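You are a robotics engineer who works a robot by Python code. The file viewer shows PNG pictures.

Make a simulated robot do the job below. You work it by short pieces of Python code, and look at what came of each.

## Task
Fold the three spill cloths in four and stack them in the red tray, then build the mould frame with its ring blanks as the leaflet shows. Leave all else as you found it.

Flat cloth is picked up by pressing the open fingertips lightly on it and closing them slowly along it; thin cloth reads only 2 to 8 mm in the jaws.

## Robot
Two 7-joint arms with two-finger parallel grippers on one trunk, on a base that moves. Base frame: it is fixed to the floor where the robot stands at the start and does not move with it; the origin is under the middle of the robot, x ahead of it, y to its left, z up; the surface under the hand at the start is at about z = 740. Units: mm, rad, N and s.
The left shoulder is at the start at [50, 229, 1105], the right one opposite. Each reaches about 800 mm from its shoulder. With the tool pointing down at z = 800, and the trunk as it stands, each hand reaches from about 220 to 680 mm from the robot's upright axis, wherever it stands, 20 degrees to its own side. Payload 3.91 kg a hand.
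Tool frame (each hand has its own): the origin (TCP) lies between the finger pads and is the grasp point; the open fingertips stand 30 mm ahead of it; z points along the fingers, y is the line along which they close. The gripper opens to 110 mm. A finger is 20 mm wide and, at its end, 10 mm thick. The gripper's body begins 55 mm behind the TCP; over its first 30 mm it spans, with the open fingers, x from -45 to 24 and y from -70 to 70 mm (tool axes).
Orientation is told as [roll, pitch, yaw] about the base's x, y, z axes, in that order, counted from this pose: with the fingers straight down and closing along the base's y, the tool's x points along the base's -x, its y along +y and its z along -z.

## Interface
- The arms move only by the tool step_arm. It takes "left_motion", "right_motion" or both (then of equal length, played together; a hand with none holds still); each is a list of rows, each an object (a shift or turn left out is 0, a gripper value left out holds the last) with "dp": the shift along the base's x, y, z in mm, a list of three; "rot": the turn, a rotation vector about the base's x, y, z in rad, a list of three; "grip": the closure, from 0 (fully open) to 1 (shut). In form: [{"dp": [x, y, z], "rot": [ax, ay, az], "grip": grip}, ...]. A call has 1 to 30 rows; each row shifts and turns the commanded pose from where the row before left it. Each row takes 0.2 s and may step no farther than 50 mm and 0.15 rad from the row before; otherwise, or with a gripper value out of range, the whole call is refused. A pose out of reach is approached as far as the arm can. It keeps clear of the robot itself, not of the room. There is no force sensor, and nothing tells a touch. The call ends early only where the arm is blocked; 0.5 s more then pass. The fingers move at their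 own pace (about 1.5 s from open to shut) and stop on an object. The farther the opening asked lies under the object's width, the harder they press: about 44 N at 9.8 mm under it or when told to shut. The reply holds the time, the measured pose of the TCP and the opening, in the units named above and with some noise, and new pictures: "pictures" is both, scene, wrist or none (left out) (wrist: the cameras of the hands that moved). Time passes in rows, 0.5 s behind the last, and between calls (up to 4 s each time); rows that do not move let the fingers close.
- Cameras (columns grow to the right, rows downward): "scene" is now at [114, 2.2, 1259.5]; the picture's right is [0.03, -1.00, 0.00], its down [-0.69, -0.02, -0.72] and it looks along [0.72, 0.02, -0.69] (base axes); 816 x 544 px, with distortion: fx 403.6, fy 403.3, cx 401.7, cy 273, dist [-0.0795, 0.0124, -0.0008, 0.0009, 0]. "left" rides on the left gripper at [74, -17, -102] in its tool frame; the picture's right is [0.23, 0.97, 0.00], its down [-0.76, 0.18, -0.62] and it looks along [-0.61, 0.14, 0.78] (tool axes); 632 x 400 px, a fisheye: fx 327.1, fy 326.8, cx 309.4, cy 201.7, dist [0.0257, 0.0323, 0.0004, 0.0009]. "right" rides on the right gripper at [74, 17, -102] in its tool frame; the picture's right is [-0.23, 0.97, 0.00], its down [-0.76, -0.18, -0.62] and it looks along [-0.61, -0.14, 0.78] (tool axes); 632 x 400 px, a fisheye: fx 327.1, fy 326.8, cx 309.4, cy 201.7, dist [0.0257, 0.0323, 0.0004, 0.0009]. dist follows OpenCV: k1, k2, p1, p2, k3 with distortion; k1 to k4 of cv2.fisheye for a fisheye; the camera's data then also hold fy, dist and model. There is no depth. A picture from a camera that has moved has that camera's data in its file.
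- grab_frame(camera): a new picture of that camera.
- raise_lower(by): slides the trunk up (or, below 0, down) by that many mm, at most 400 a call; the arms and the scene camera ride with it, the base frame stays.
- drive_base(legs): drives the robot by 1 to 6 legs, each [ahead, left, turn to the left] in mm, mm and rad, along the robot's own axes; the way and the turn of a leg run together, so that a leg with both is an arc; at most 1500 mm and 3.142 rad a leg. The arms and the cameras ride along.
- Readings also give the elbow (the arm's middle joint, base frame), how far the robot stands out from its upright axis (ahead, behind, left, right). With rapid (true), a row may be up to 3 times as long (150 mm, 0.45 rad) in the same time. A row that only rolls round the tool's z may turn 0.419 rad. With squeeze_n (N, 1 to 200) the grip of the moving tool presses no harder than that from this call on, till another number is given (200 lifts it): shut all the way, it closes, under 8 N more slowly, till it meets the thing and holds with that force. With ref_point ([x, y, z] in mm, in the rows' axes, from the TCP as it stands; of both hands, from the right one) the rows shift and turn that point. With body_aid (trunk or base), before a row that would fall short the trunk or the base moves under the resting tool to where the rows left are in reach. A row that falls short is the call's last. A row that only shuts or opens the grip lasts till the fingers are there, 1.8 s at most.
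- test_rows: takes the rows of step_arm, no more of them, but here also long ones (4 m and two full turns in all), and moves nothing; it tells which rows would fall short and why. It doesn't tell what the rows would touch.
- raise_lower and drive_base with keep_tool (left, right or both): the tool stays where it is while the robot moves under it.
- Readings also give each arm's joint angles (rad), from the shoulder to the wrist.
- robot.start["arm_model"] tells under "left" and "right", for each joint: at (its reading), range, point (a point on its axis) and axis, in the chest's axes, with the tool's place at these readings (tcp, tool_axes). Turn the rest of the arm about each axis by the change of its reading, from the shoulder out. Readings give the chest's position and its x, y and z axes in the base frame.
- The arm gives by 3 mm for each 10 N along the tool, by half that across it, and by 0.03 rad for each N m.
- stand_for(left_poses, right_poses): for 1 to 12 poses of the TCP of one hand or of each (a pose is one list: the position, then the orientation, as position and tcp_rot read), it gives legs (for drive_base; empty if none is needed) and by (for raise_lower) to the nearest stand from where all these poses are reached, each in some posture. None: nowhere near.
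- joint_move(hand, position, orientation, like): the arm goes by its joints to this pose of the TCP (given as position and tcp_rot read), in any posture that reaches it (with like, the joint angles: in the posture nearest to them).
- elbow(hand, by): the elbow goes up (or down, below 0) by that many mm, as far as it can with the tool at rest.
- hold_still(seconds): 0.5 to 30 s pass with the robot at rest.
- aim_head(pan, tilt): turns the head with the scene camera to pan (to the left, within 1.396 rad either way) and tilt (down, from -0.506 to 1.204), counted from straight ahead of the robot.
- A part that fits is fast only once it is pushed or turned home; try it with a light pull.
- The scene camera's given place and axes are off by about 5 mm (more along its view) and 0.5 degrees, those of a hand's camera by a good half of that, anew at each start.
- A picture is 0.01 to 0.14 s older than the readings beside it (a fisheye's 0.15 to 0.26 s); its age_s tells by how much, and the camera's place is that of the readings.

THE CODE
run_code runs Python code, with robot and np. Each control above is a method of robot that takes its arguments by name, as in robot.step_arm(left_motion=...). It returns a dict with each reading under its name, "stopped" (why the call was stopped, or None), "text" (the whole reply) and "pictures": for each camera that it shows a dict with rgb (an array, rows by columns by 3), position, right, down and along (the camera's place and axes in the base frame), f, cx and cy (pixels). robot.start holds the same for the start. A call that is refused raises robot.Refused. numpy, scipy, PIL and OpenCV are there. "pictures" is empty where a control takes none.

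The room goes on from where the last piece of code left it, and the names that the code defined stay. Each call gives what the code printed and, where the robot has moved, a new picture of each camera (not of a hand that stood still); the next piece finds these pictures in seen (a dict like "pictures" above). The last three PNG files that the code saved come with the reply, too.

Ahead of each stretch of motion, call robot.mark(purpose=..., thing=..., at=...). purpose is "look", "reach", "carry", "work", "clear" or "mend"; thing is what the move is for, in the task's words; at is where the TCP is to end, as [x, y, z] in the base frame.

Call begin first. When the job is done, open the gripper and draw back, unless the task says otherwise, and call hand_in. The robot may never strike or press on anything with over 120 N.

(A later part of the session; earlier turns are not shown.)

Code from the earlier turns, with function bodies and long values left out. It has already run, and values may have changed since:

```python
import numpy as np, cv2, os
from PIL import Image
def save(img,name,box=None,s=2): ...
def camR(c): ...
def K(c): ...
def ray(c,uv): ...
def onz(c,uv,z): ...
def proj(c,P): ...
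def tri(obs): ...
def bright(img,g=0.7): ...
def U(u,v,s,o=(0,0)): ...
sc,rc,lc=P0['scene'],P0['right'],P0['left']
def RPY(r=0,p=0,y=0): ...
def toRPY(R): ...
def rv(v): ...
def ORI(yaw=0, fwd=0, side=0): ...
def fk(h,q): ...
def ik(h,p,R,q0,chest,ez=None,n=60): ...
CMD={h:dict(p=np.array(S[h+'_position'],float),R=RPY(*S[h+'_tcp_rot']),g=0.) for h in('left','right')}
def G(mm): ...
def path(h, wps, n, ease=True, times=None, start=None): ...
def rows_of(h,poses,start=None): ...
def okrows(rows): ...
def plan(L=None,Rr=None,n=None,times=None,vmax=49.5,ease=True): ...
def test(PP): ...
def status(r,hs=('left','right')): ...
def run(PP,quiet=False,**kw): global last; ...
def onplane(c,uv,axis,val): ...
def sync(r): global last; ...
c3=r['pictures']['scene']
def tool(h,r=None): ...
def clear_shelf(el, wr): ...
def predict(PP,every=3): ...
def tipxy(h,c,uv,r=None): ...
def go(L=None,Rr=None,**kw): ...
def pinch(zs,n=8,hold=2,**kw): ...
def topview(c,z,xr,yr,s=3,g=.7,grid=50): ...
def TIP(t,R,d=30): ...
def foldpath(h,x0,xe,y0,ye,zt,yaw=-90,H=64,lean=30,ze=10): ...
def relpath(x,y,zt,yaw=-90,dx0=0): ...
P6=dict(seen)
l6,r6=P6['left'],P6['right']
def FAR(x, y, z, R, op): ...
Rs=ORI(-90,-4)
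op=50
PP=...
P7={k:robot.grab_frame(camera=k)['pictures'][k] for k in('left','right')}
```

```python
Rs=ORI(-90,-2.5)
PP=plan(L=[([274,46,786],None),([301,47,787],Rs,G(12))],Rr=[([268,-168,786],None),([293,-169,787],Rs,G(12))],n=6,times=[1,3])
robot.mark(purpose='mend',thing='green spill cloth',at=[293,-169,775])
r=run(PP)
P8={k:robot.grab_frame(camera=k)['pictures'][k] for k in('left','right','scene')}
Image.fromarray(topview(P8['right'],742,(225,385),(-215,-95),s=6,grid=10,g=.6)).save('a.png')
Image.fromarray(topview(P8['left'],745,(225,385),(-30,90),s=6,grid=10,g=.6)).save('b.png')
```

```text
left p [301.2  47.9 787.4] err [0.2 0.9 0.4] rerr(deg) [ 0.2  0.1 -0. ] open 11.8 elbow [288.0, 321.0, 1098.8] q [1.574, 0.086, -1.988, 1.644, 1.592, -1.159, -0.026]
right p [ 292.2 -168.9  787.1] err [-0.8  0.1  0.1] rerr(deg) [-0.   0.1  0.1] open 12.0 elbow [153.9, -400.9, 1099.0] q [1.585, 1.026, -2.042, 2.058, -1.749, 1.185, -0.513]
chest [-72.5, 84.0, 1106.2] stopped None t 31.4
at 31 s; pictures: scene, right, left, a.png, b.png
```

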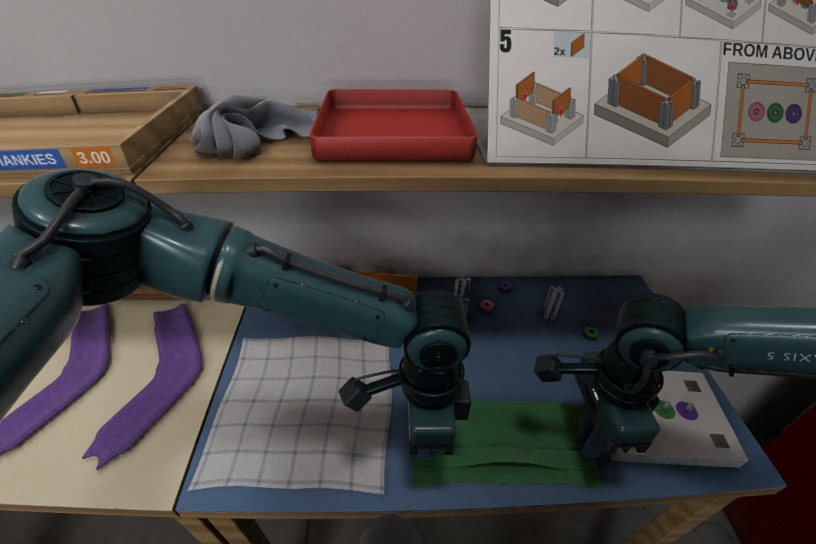

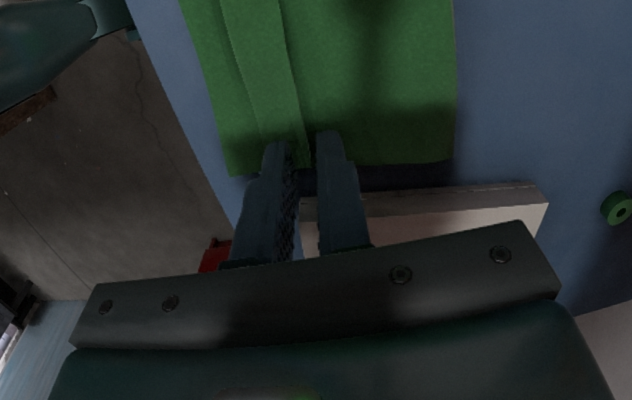

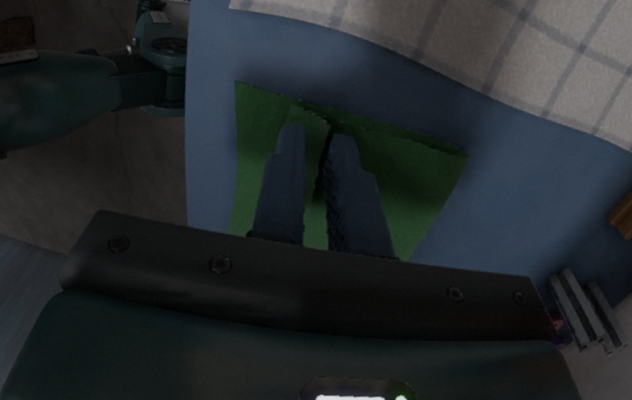

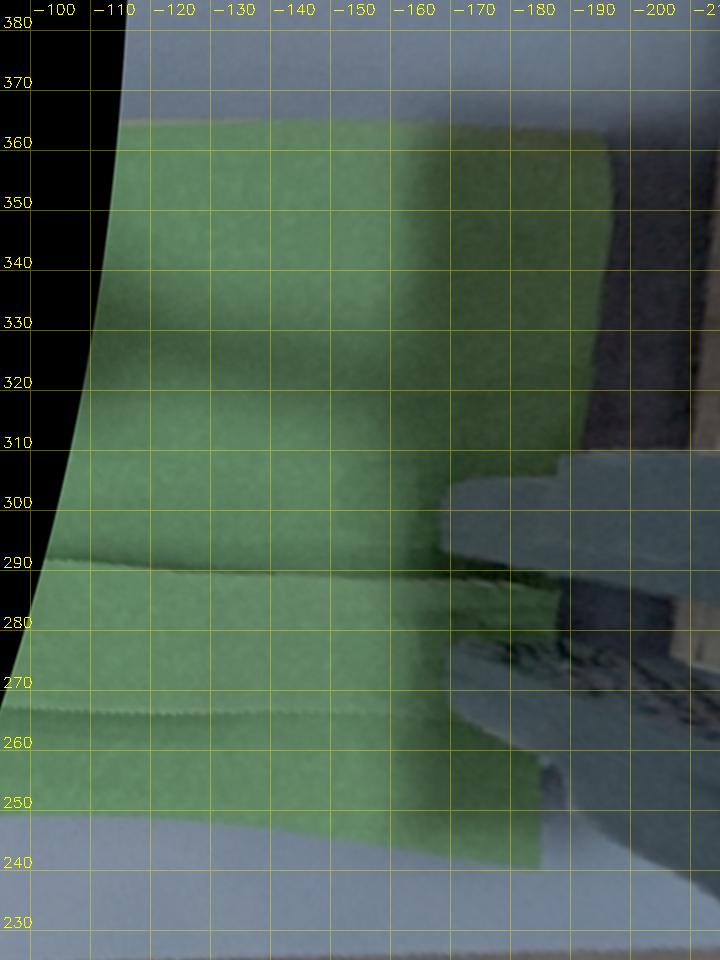

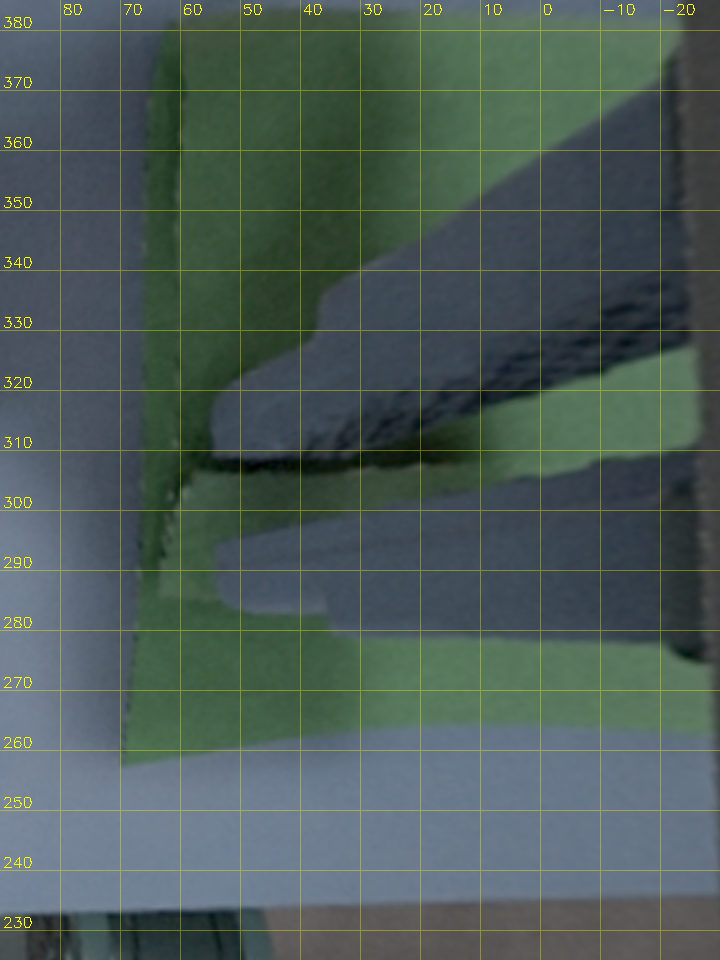

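```python
r=go(L=[([311,48,780],),([312,48,771.5],)],Rr=[([298,-170,780],),([299,-170,770],)],n=4,times=[1,1])
Rs2=ORI(-90,-0.8)
r=go(L=[([312,48,771.3],Rs2,G(64))],Rr=[([299,-170,769.8],Rs2,G(64))],n=9,ease=False)
P9={k:robot.grab_frame(camera=k)['pictures'][k] for k in('left','right','scene')}
save(bright(P9['right']['rgb'],.6),'a.png',box=(180,0,530,220),s=4)
save(bright(P9['left']['rgb'],.6),'b.png',box=(180,50,530,260),s=4)
save(bright(P9['scene']['rgb'],.6),'c.png',box=(400,370,640,510),s=6)
```

```text
Traceback (most recent call last):
  File "code24", line 2, in <module>
    r=go(L=[([311,48,780],),([312,48,771.5],)],Rr=[([298,-170,780],),([299,-170,770],)],n=4,times=[1,1])
  File "code14", line 4, in go
    return run(plan(L,Rr,**kw),**rk)
               ~~~~^^^^^^^^^^^
  File "code5", line 65, in plan
    PP={h:path(h,w,k,ease,times) for h,w in W.items()}
          ~~~~^^^^^^^^^^^^^^^^^^
  File "code5", line 47, in path
    f=PchipInterpolator(t,np.c_[P,V,g])
ValueError: `x` must be strictly increasing sequence.
at 31 s; pictures: none, as the robot has not moved
```

```python
r=go(L=[([311,48,780],),([312,48,771.5],)],Rr=[([298,-170,780],),([299,-170,770],)],n=4,times=[1,2])
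Rs2=ORI(-90,-0.8)
r=go(L=[([312,48,771.3],Rs2,G(64))],Rr=[([299,-170,769.8],Rs2,G(64))],n=9,ease=False)
def grab(*ks): return {k:robot.grab_frame(camera=k)['pictures'][k] for k in (ks or('left','right','scene'))}
P9=grab()
save(bright(P9['right']['rgb'],.6),'a.png',box=(180,0,530,220),s=4)
save(bright(P9['left']['rgb'],.6),'b.png',box=(180,50,530,260),s=4)
save(bright(P9['scene']['rgb'],.6),'c.png',box=(400,370,640,510),s=6)
```

```text
left p [311.8  48.  773. ] err [-0.2  0.   1.5] rerr(deg) [ 0.2 -0.  -0. ] open 11.8 elbow [288.1, 319.1, 1088.1] q [1.539, 0.077, -1.998, 1.583, 1.58, -1.148, -0.068]
right p [ 298.4 -169.6  772.2] err [-0.6  0.4  2.2] rerr(deg) [-0. -0. -0.] open 12.0 elbow [159.9, -395.9, 1092.9] q [1.548, 1.002, -2.046, 2.011, -1.766, 1.155, -0.524]
chest [-73.2, 84.1, 1106.3] stopped None t 32.6
left p [311.8  47.7 772.9] err [-0.2 -0.3  1.6] rerr(deg) [ 0.1 -0.2 -0.2] open 63.4 elbow [287.9, 318.1, 1089.9] q [1.548, 0.075, -2.007, 1.607, 1.539, -1.136, -0.033]
right p [ 298.8 -169.4  771.8] err [-0.2  0.6  2. ] rerr(deg) [-0.1 -0.1  0.2] open 63.8 elbow [156.9, -398.0, 1093.0] q [1.546, 1.011, -2.047, 2.032, -1.808, 1.143, -0.499]
chest [-73.0, 84.0, 1106.0] stopped None t 34.5
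at 35 s; pictures: scene, right, left, a.png, b.png, c.png
```

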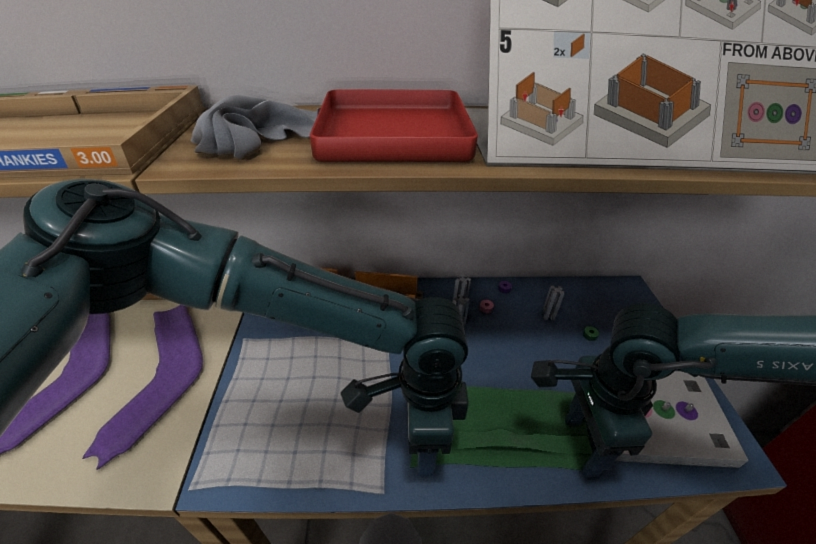

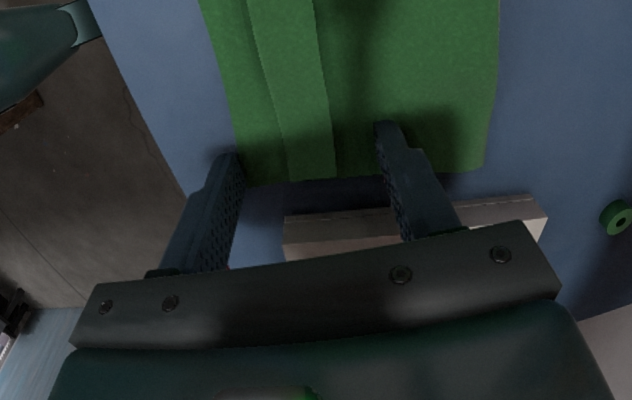

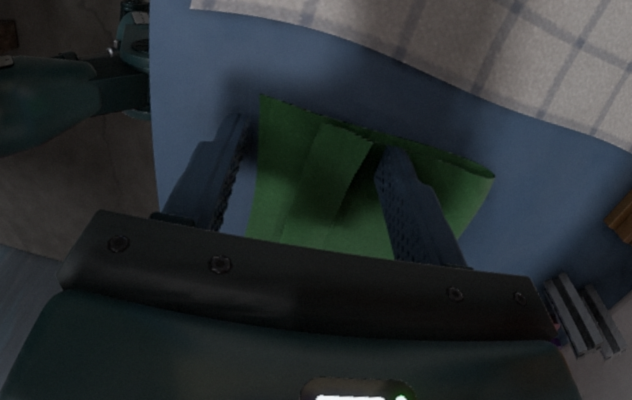

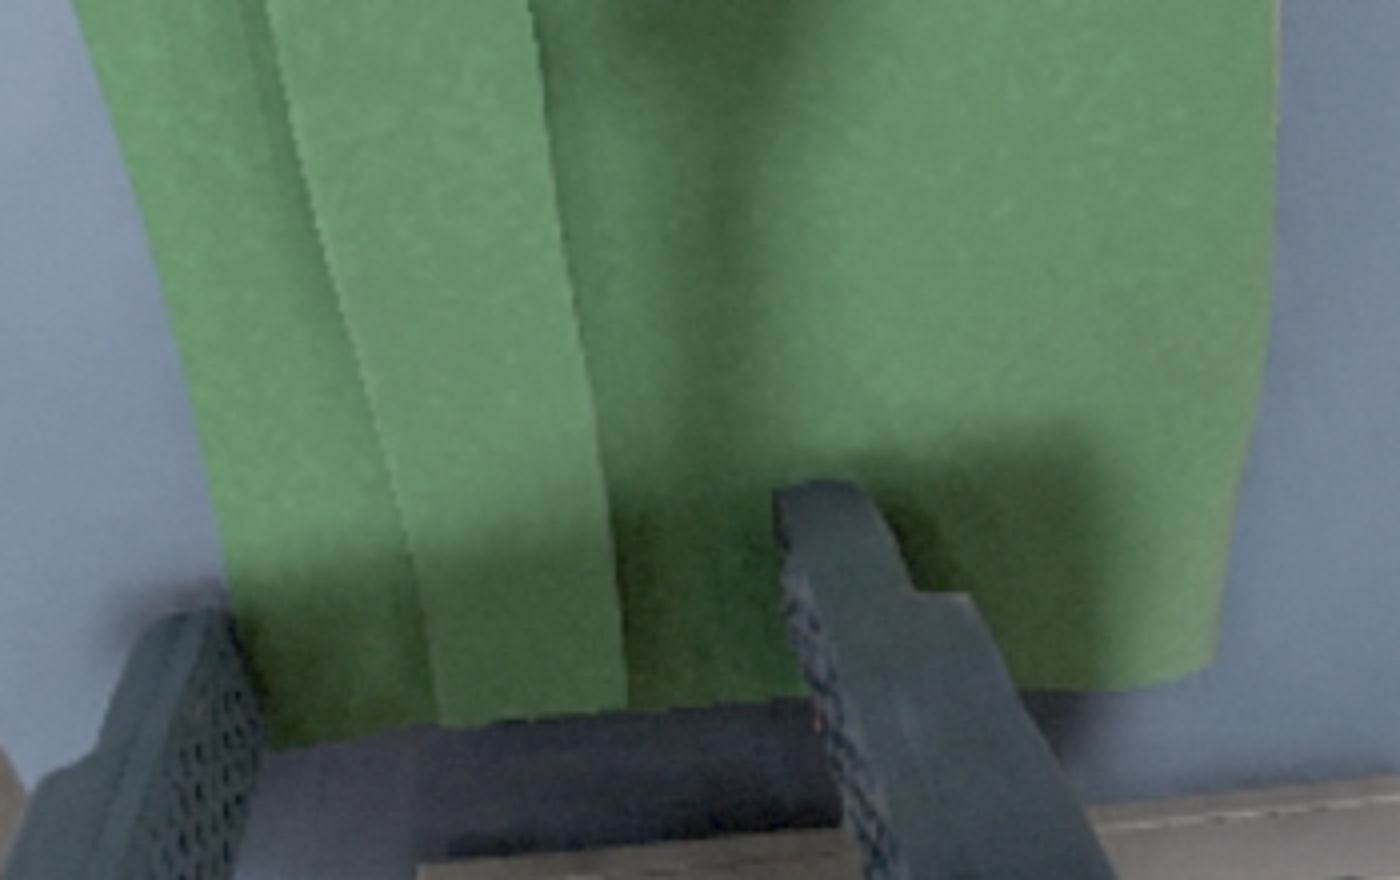

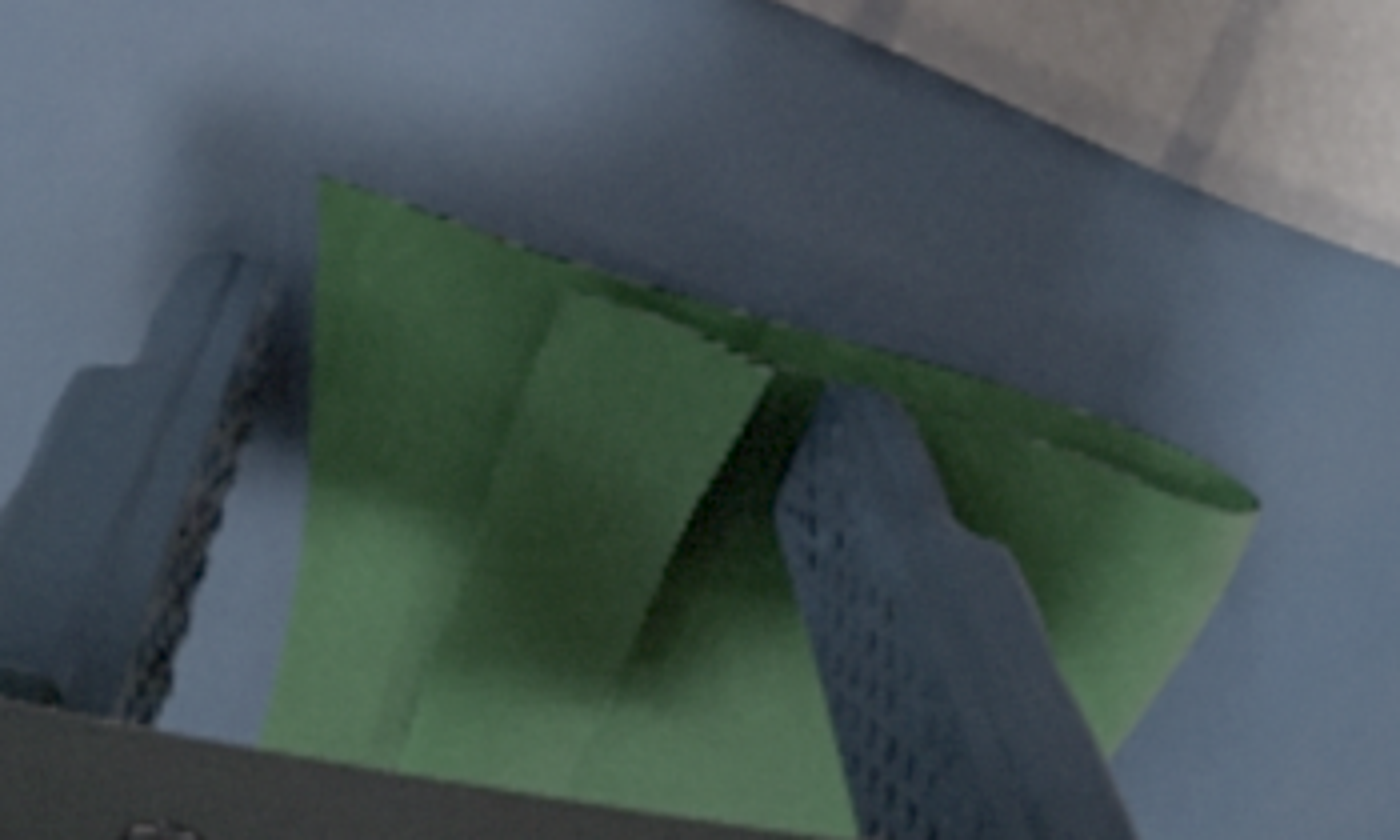

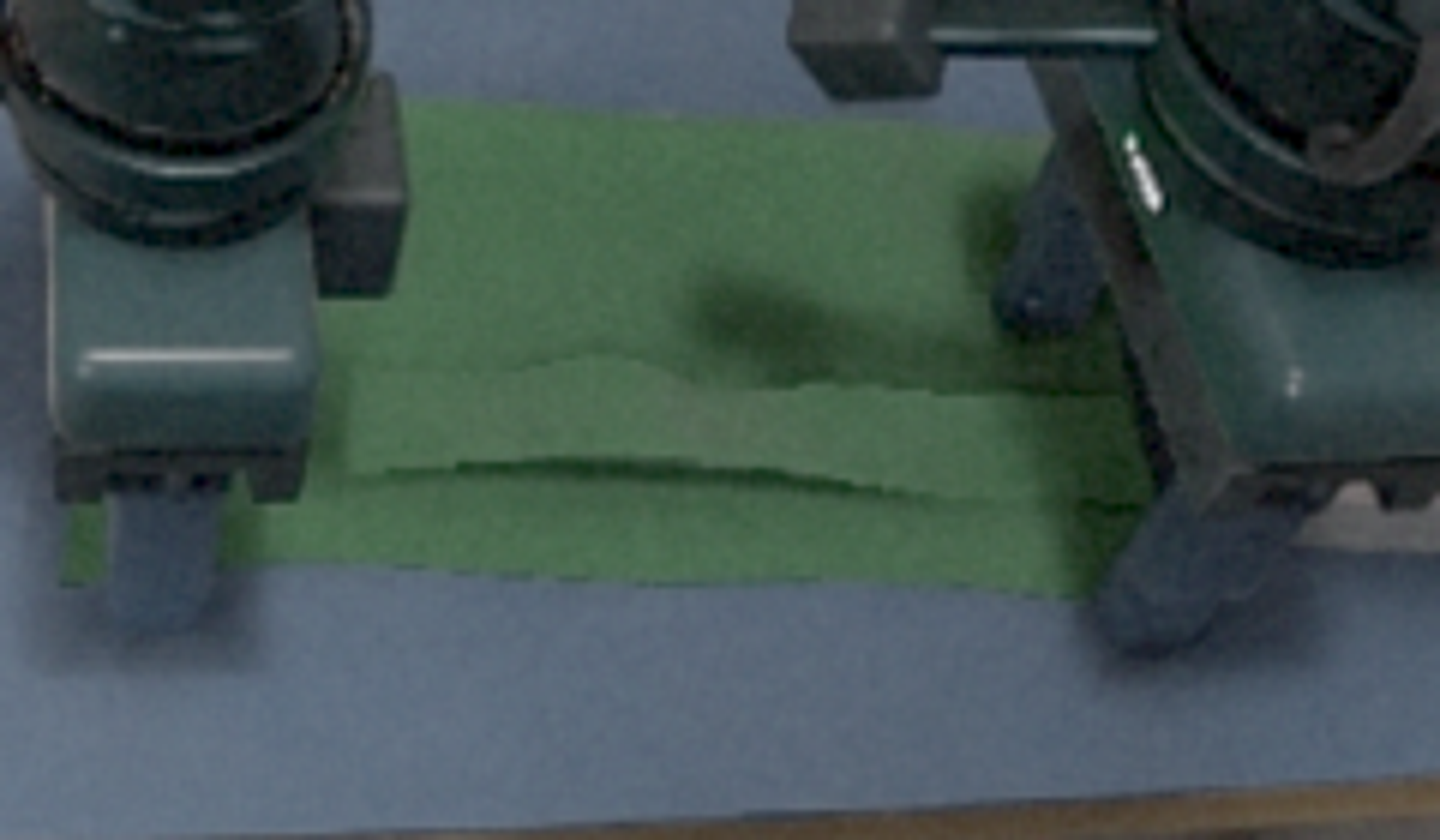

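```python
Image.fromarray(topview(P9['right'],743,(245,405),(-215,-95),s=6,grid=10,g=.6)).save('a.png')
Image.fromarray(topview(P9['left'],746,(265,425),(-30,90),s=6,grid=10,g=.6)).save('b.png')
print(tri([(P9['left'],U(773,368,4,(180,50))),(P9['scene'],U(773,368,4,(180,50)))]) if 0 else '')
print(tri([(l6,U(730,275,5.5,(250,60))),(dict(P9['left'],position=P9['left']['position']-(onz(P9['left'],U(320,176,4,(180,50)),742)-onz(l6,U(245,140,5.5,(250,60)),742))),U(773,368,4,(180,50)))]))
```

```text
(array([303.8,  76.2, 785.8]), [1.3, 1.3])
at 35 s; pictures: a.png, b.png
```

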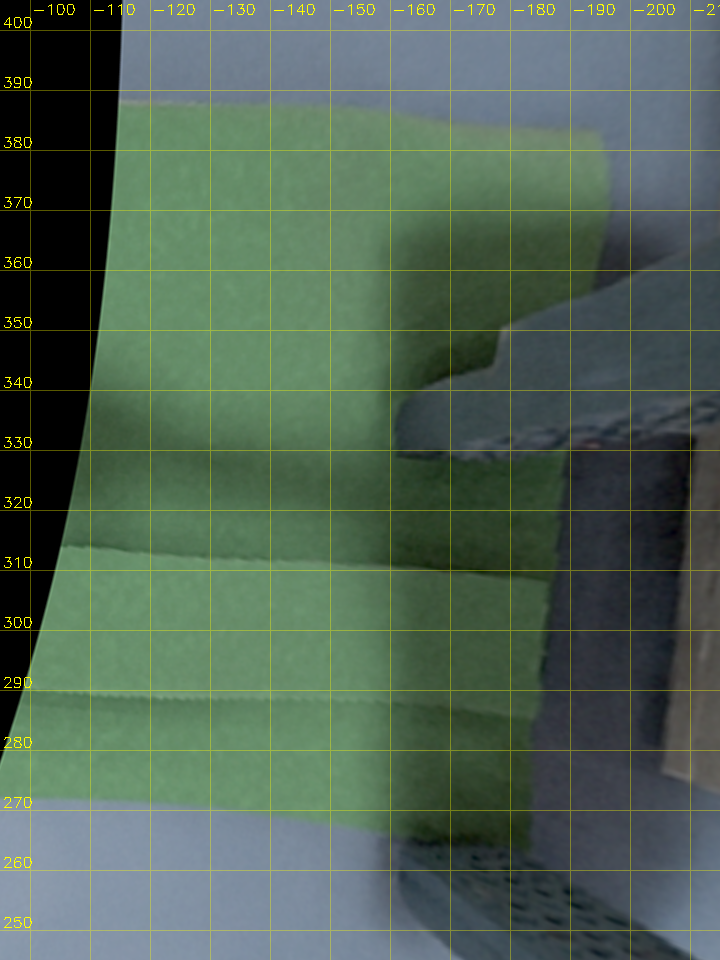

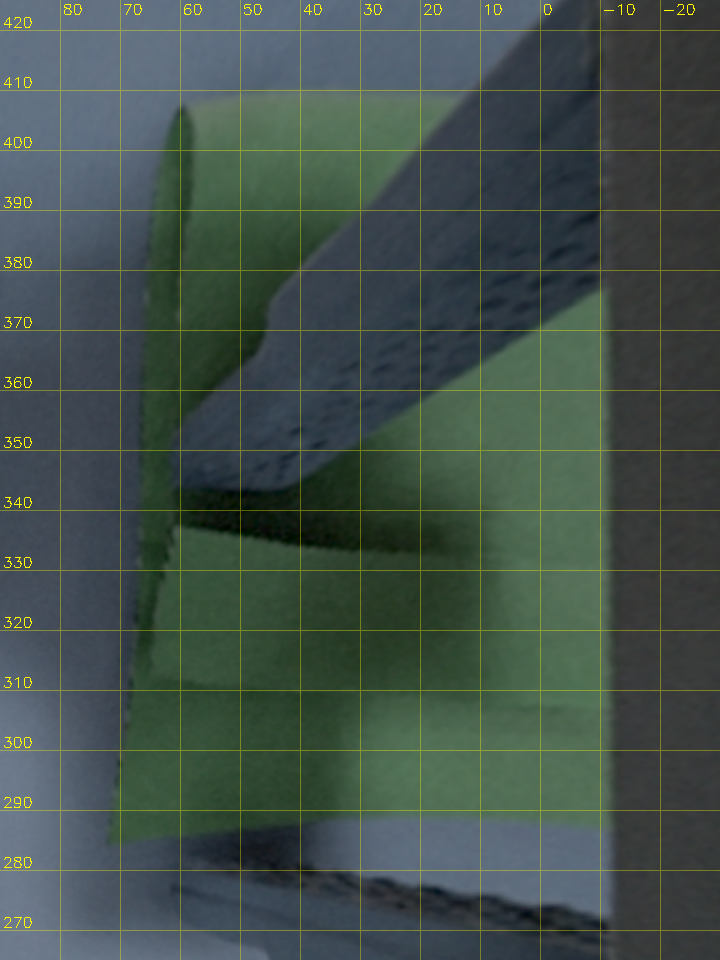

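```python
def arc(x0,y,z0,gap):
    return [([x0-1.5,y,z0],),([x0-gap-2,y,z0],),([x0-gap-6,y,z0+3.5],),([x0-gap-12,y,z0+9],),([x0-gap-19,y,z0+12.5],),([x0-gap-28,y,z0+13],)]
r=go(L=arc(312,48,774.2,8.5),Rr=arc(299,-170,773.1,19),n=12,times=[1.5,5,6.5,8,9.5,11])
P10=grab()
save(bright(P10['right']['rgb'],.6),'a.png',box=(180,0,530,220),s=4)
save(bright(P10['left']['rgb'],.6),'b.png',box=(180,50,530,260),s=4)
save(bright(P10['scene']['rgb'],.6),'c.png',box=(400,370,640,510),s=6)
```

```text
left p [275.5  48.3 787.5] err [0.  0.3 0.3] rerr(deg) [ 0.   0.  -0.2] open 63.5 elbow [288.0, 320.0, 1106.0] q [1.602, 0.08, -2.012, 1.758, 1.532, -1.133, 0.101]
right p [ 251.5 -169.5  786.6] err [-0.5  0.5  0.5] rerr(deg) [-0.1  0.1  0.2] open 64.0 elbow [131.1, -415.0, 1098.1] q [1.593, 1.11, -2.091, 2.225, -1.868, 1.183, -0.405]
chest [-72.1, 83.9, 1104.4] stopped None t 37.3
at 37 s; pictures: scene, right, left, a.png, b.png, c.png
```

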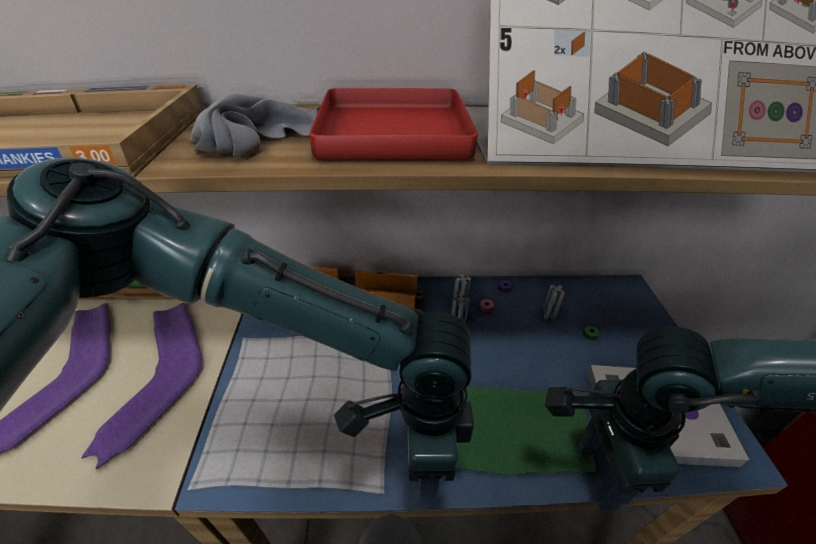

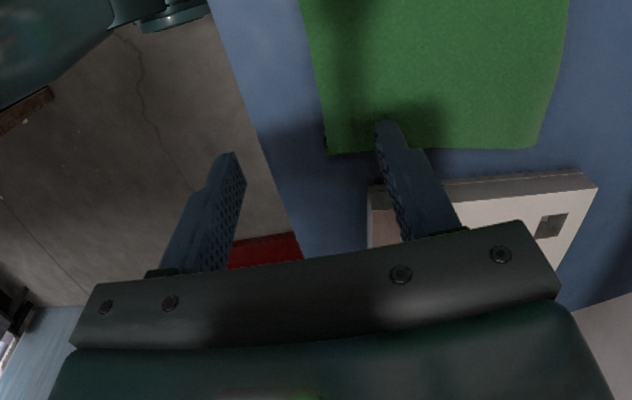

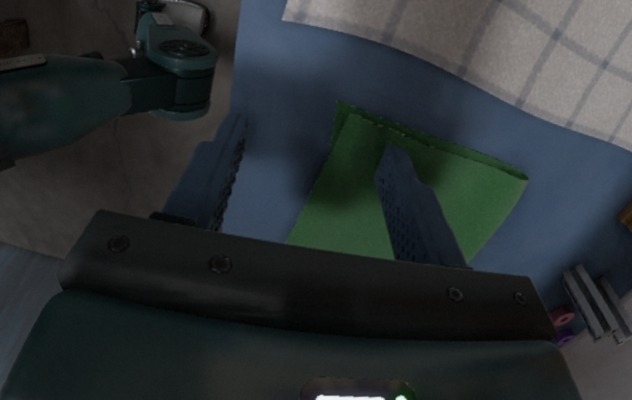

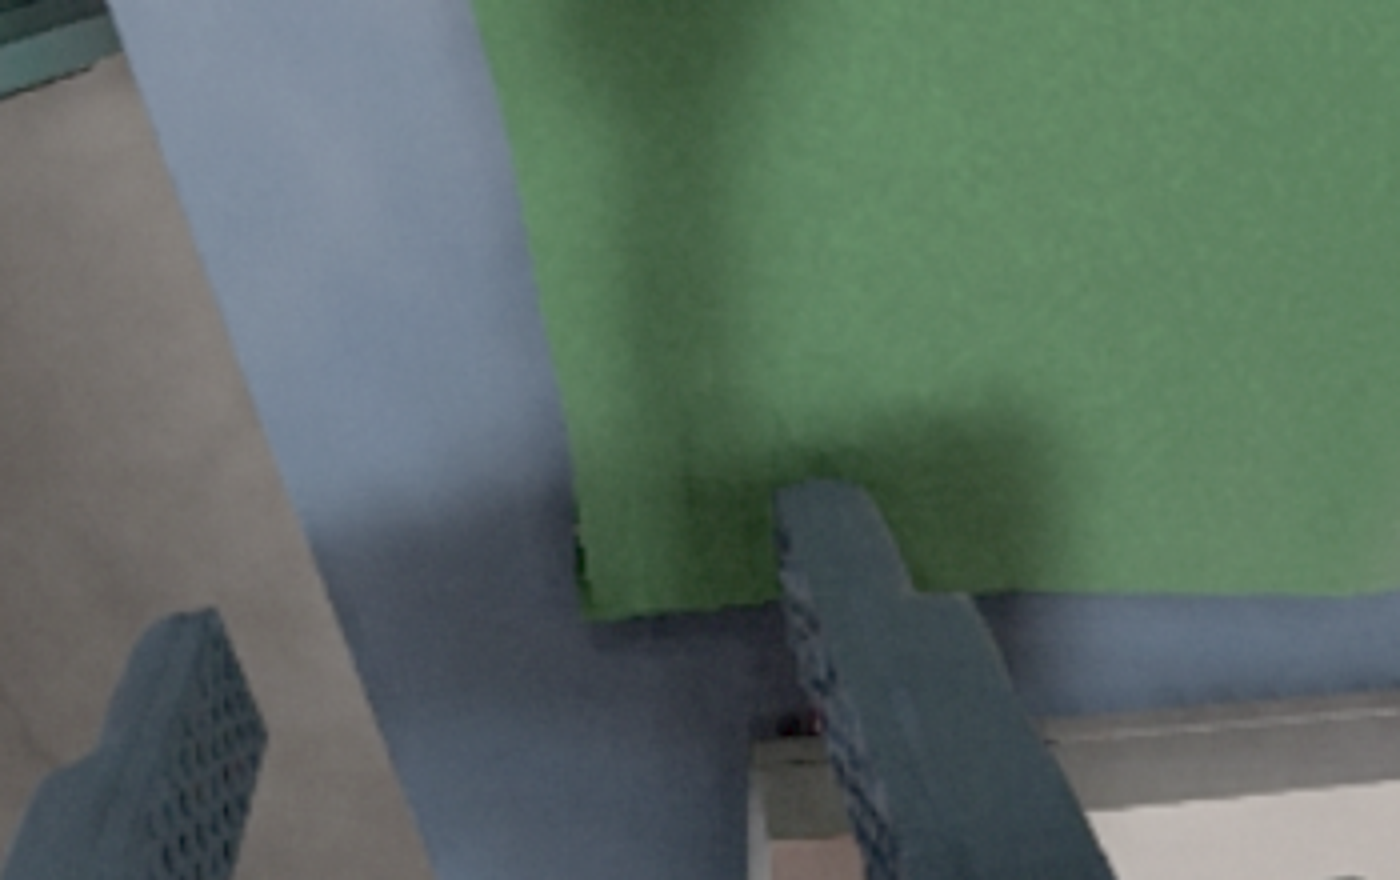

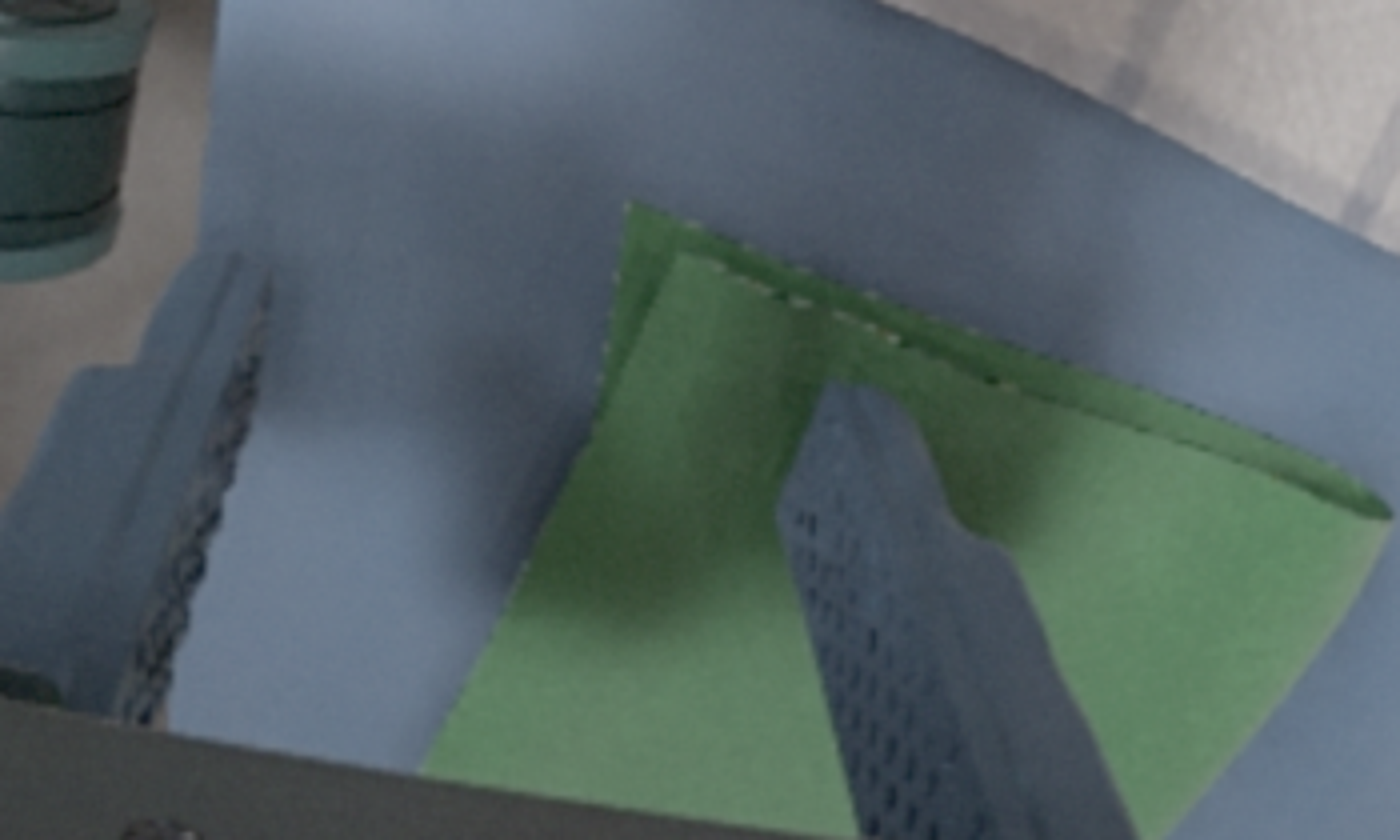

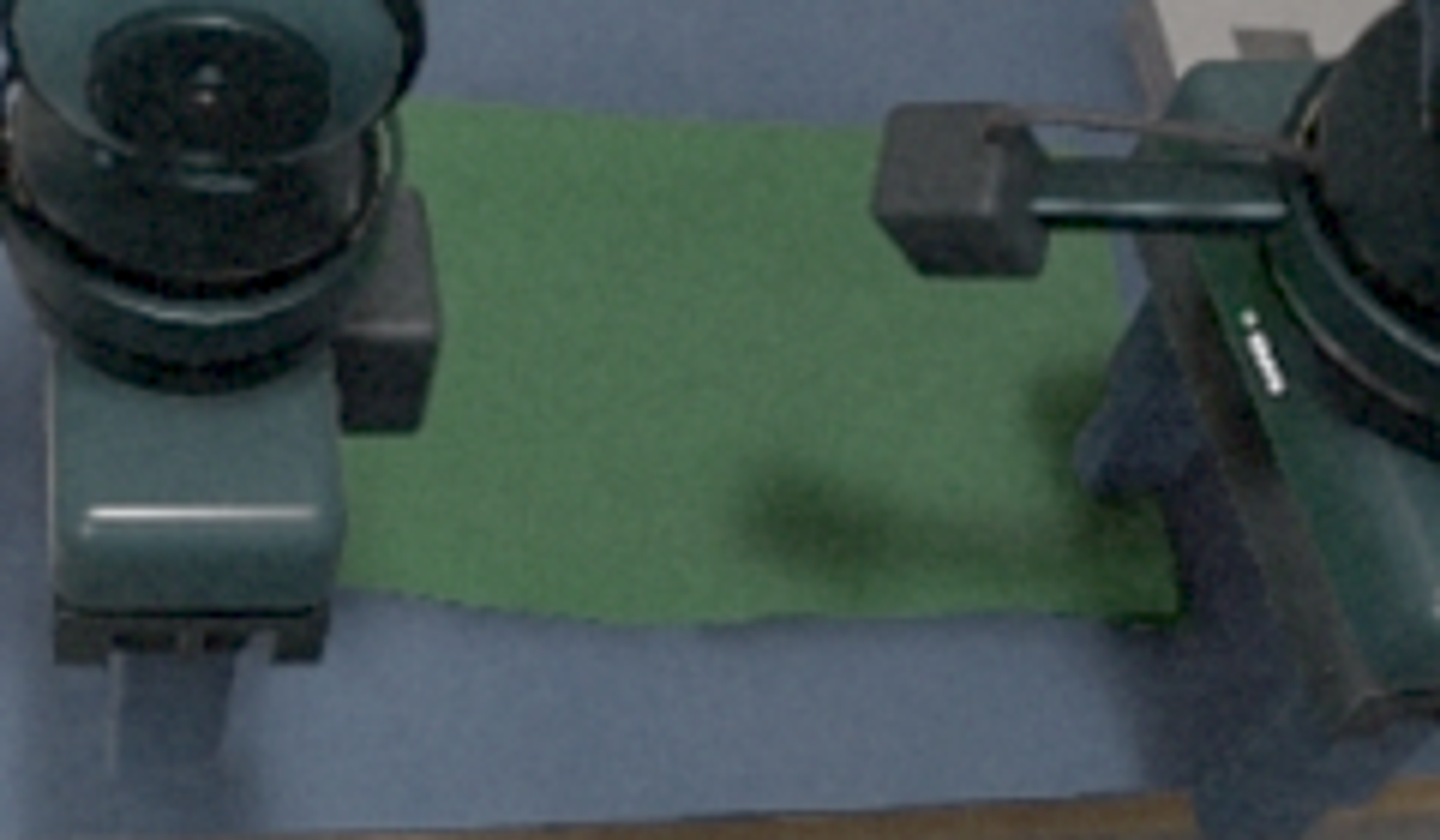

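```python
save(bright(c3['rgb'],.7),'a.png',box=(180,70,500,200),s=5)
Image.fromarray(topview(P10['scene'],742,(230,440),(-210,100),s=4,grid=25)).save('b.png')
for nm,c in(('right',P10['right']),('left',P10['left'])):
    pass
print('L bottom corner',onz(P10['left'],U(629,200,4,(180,50)),742),'top corner',onz(P10['left'],U(680,254,4,(180,50)),744),'fold',onz(P10['left'],U(1393,517,4,(180,50)),745))
print('R corner',onz(P10['right'],U(590,620,4,(180,0)),742),'fold',onz(P10['right'],(538,146),743))
for z in(1100,1105,1110,1115):
    print(z,'near',onz(sc,U(630,257,2),z),onz(c3,U(790,270,2),z),'far',onz(sc,U(670,136,2),z),onz(c3,U(780,177,2),z))
```

```text
L bottom corner [282.5  70.5 742. ] top corner [289.9  66.  744. ] fold [408.2  57.7 745. ]
R corner [ 256.9 -182.9  742. ] fold [ 378.3 -198.6  743. ]
1100 near [ 472.4   92.2 1100. ] [ 473.6   91.  1100. ] far [ 654.7  101.1 1100. ] [ 654.2  100.5 1100. ]
1105 near [ 461.2   89.4 1105. ] [ 460.6   90.8 1105. ] far [ 637.8   98.  1105. ] [ 635.7  100.  1105. ]
1110 near [ 449.9   86.6 1110. ] [ 447.6   90.6 1110. ] far [ 620.8   94.9 1110. ] [ 617.2   99.5 1110. ]
1115 near [ 438.7   83.7 1115. ] [ 434.5   90.3 1115. ] far [ 603.9   91.8 1115. ] [ 598.7   99.  1115. ]
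at 37 s; pictures: a.png, b.png
```

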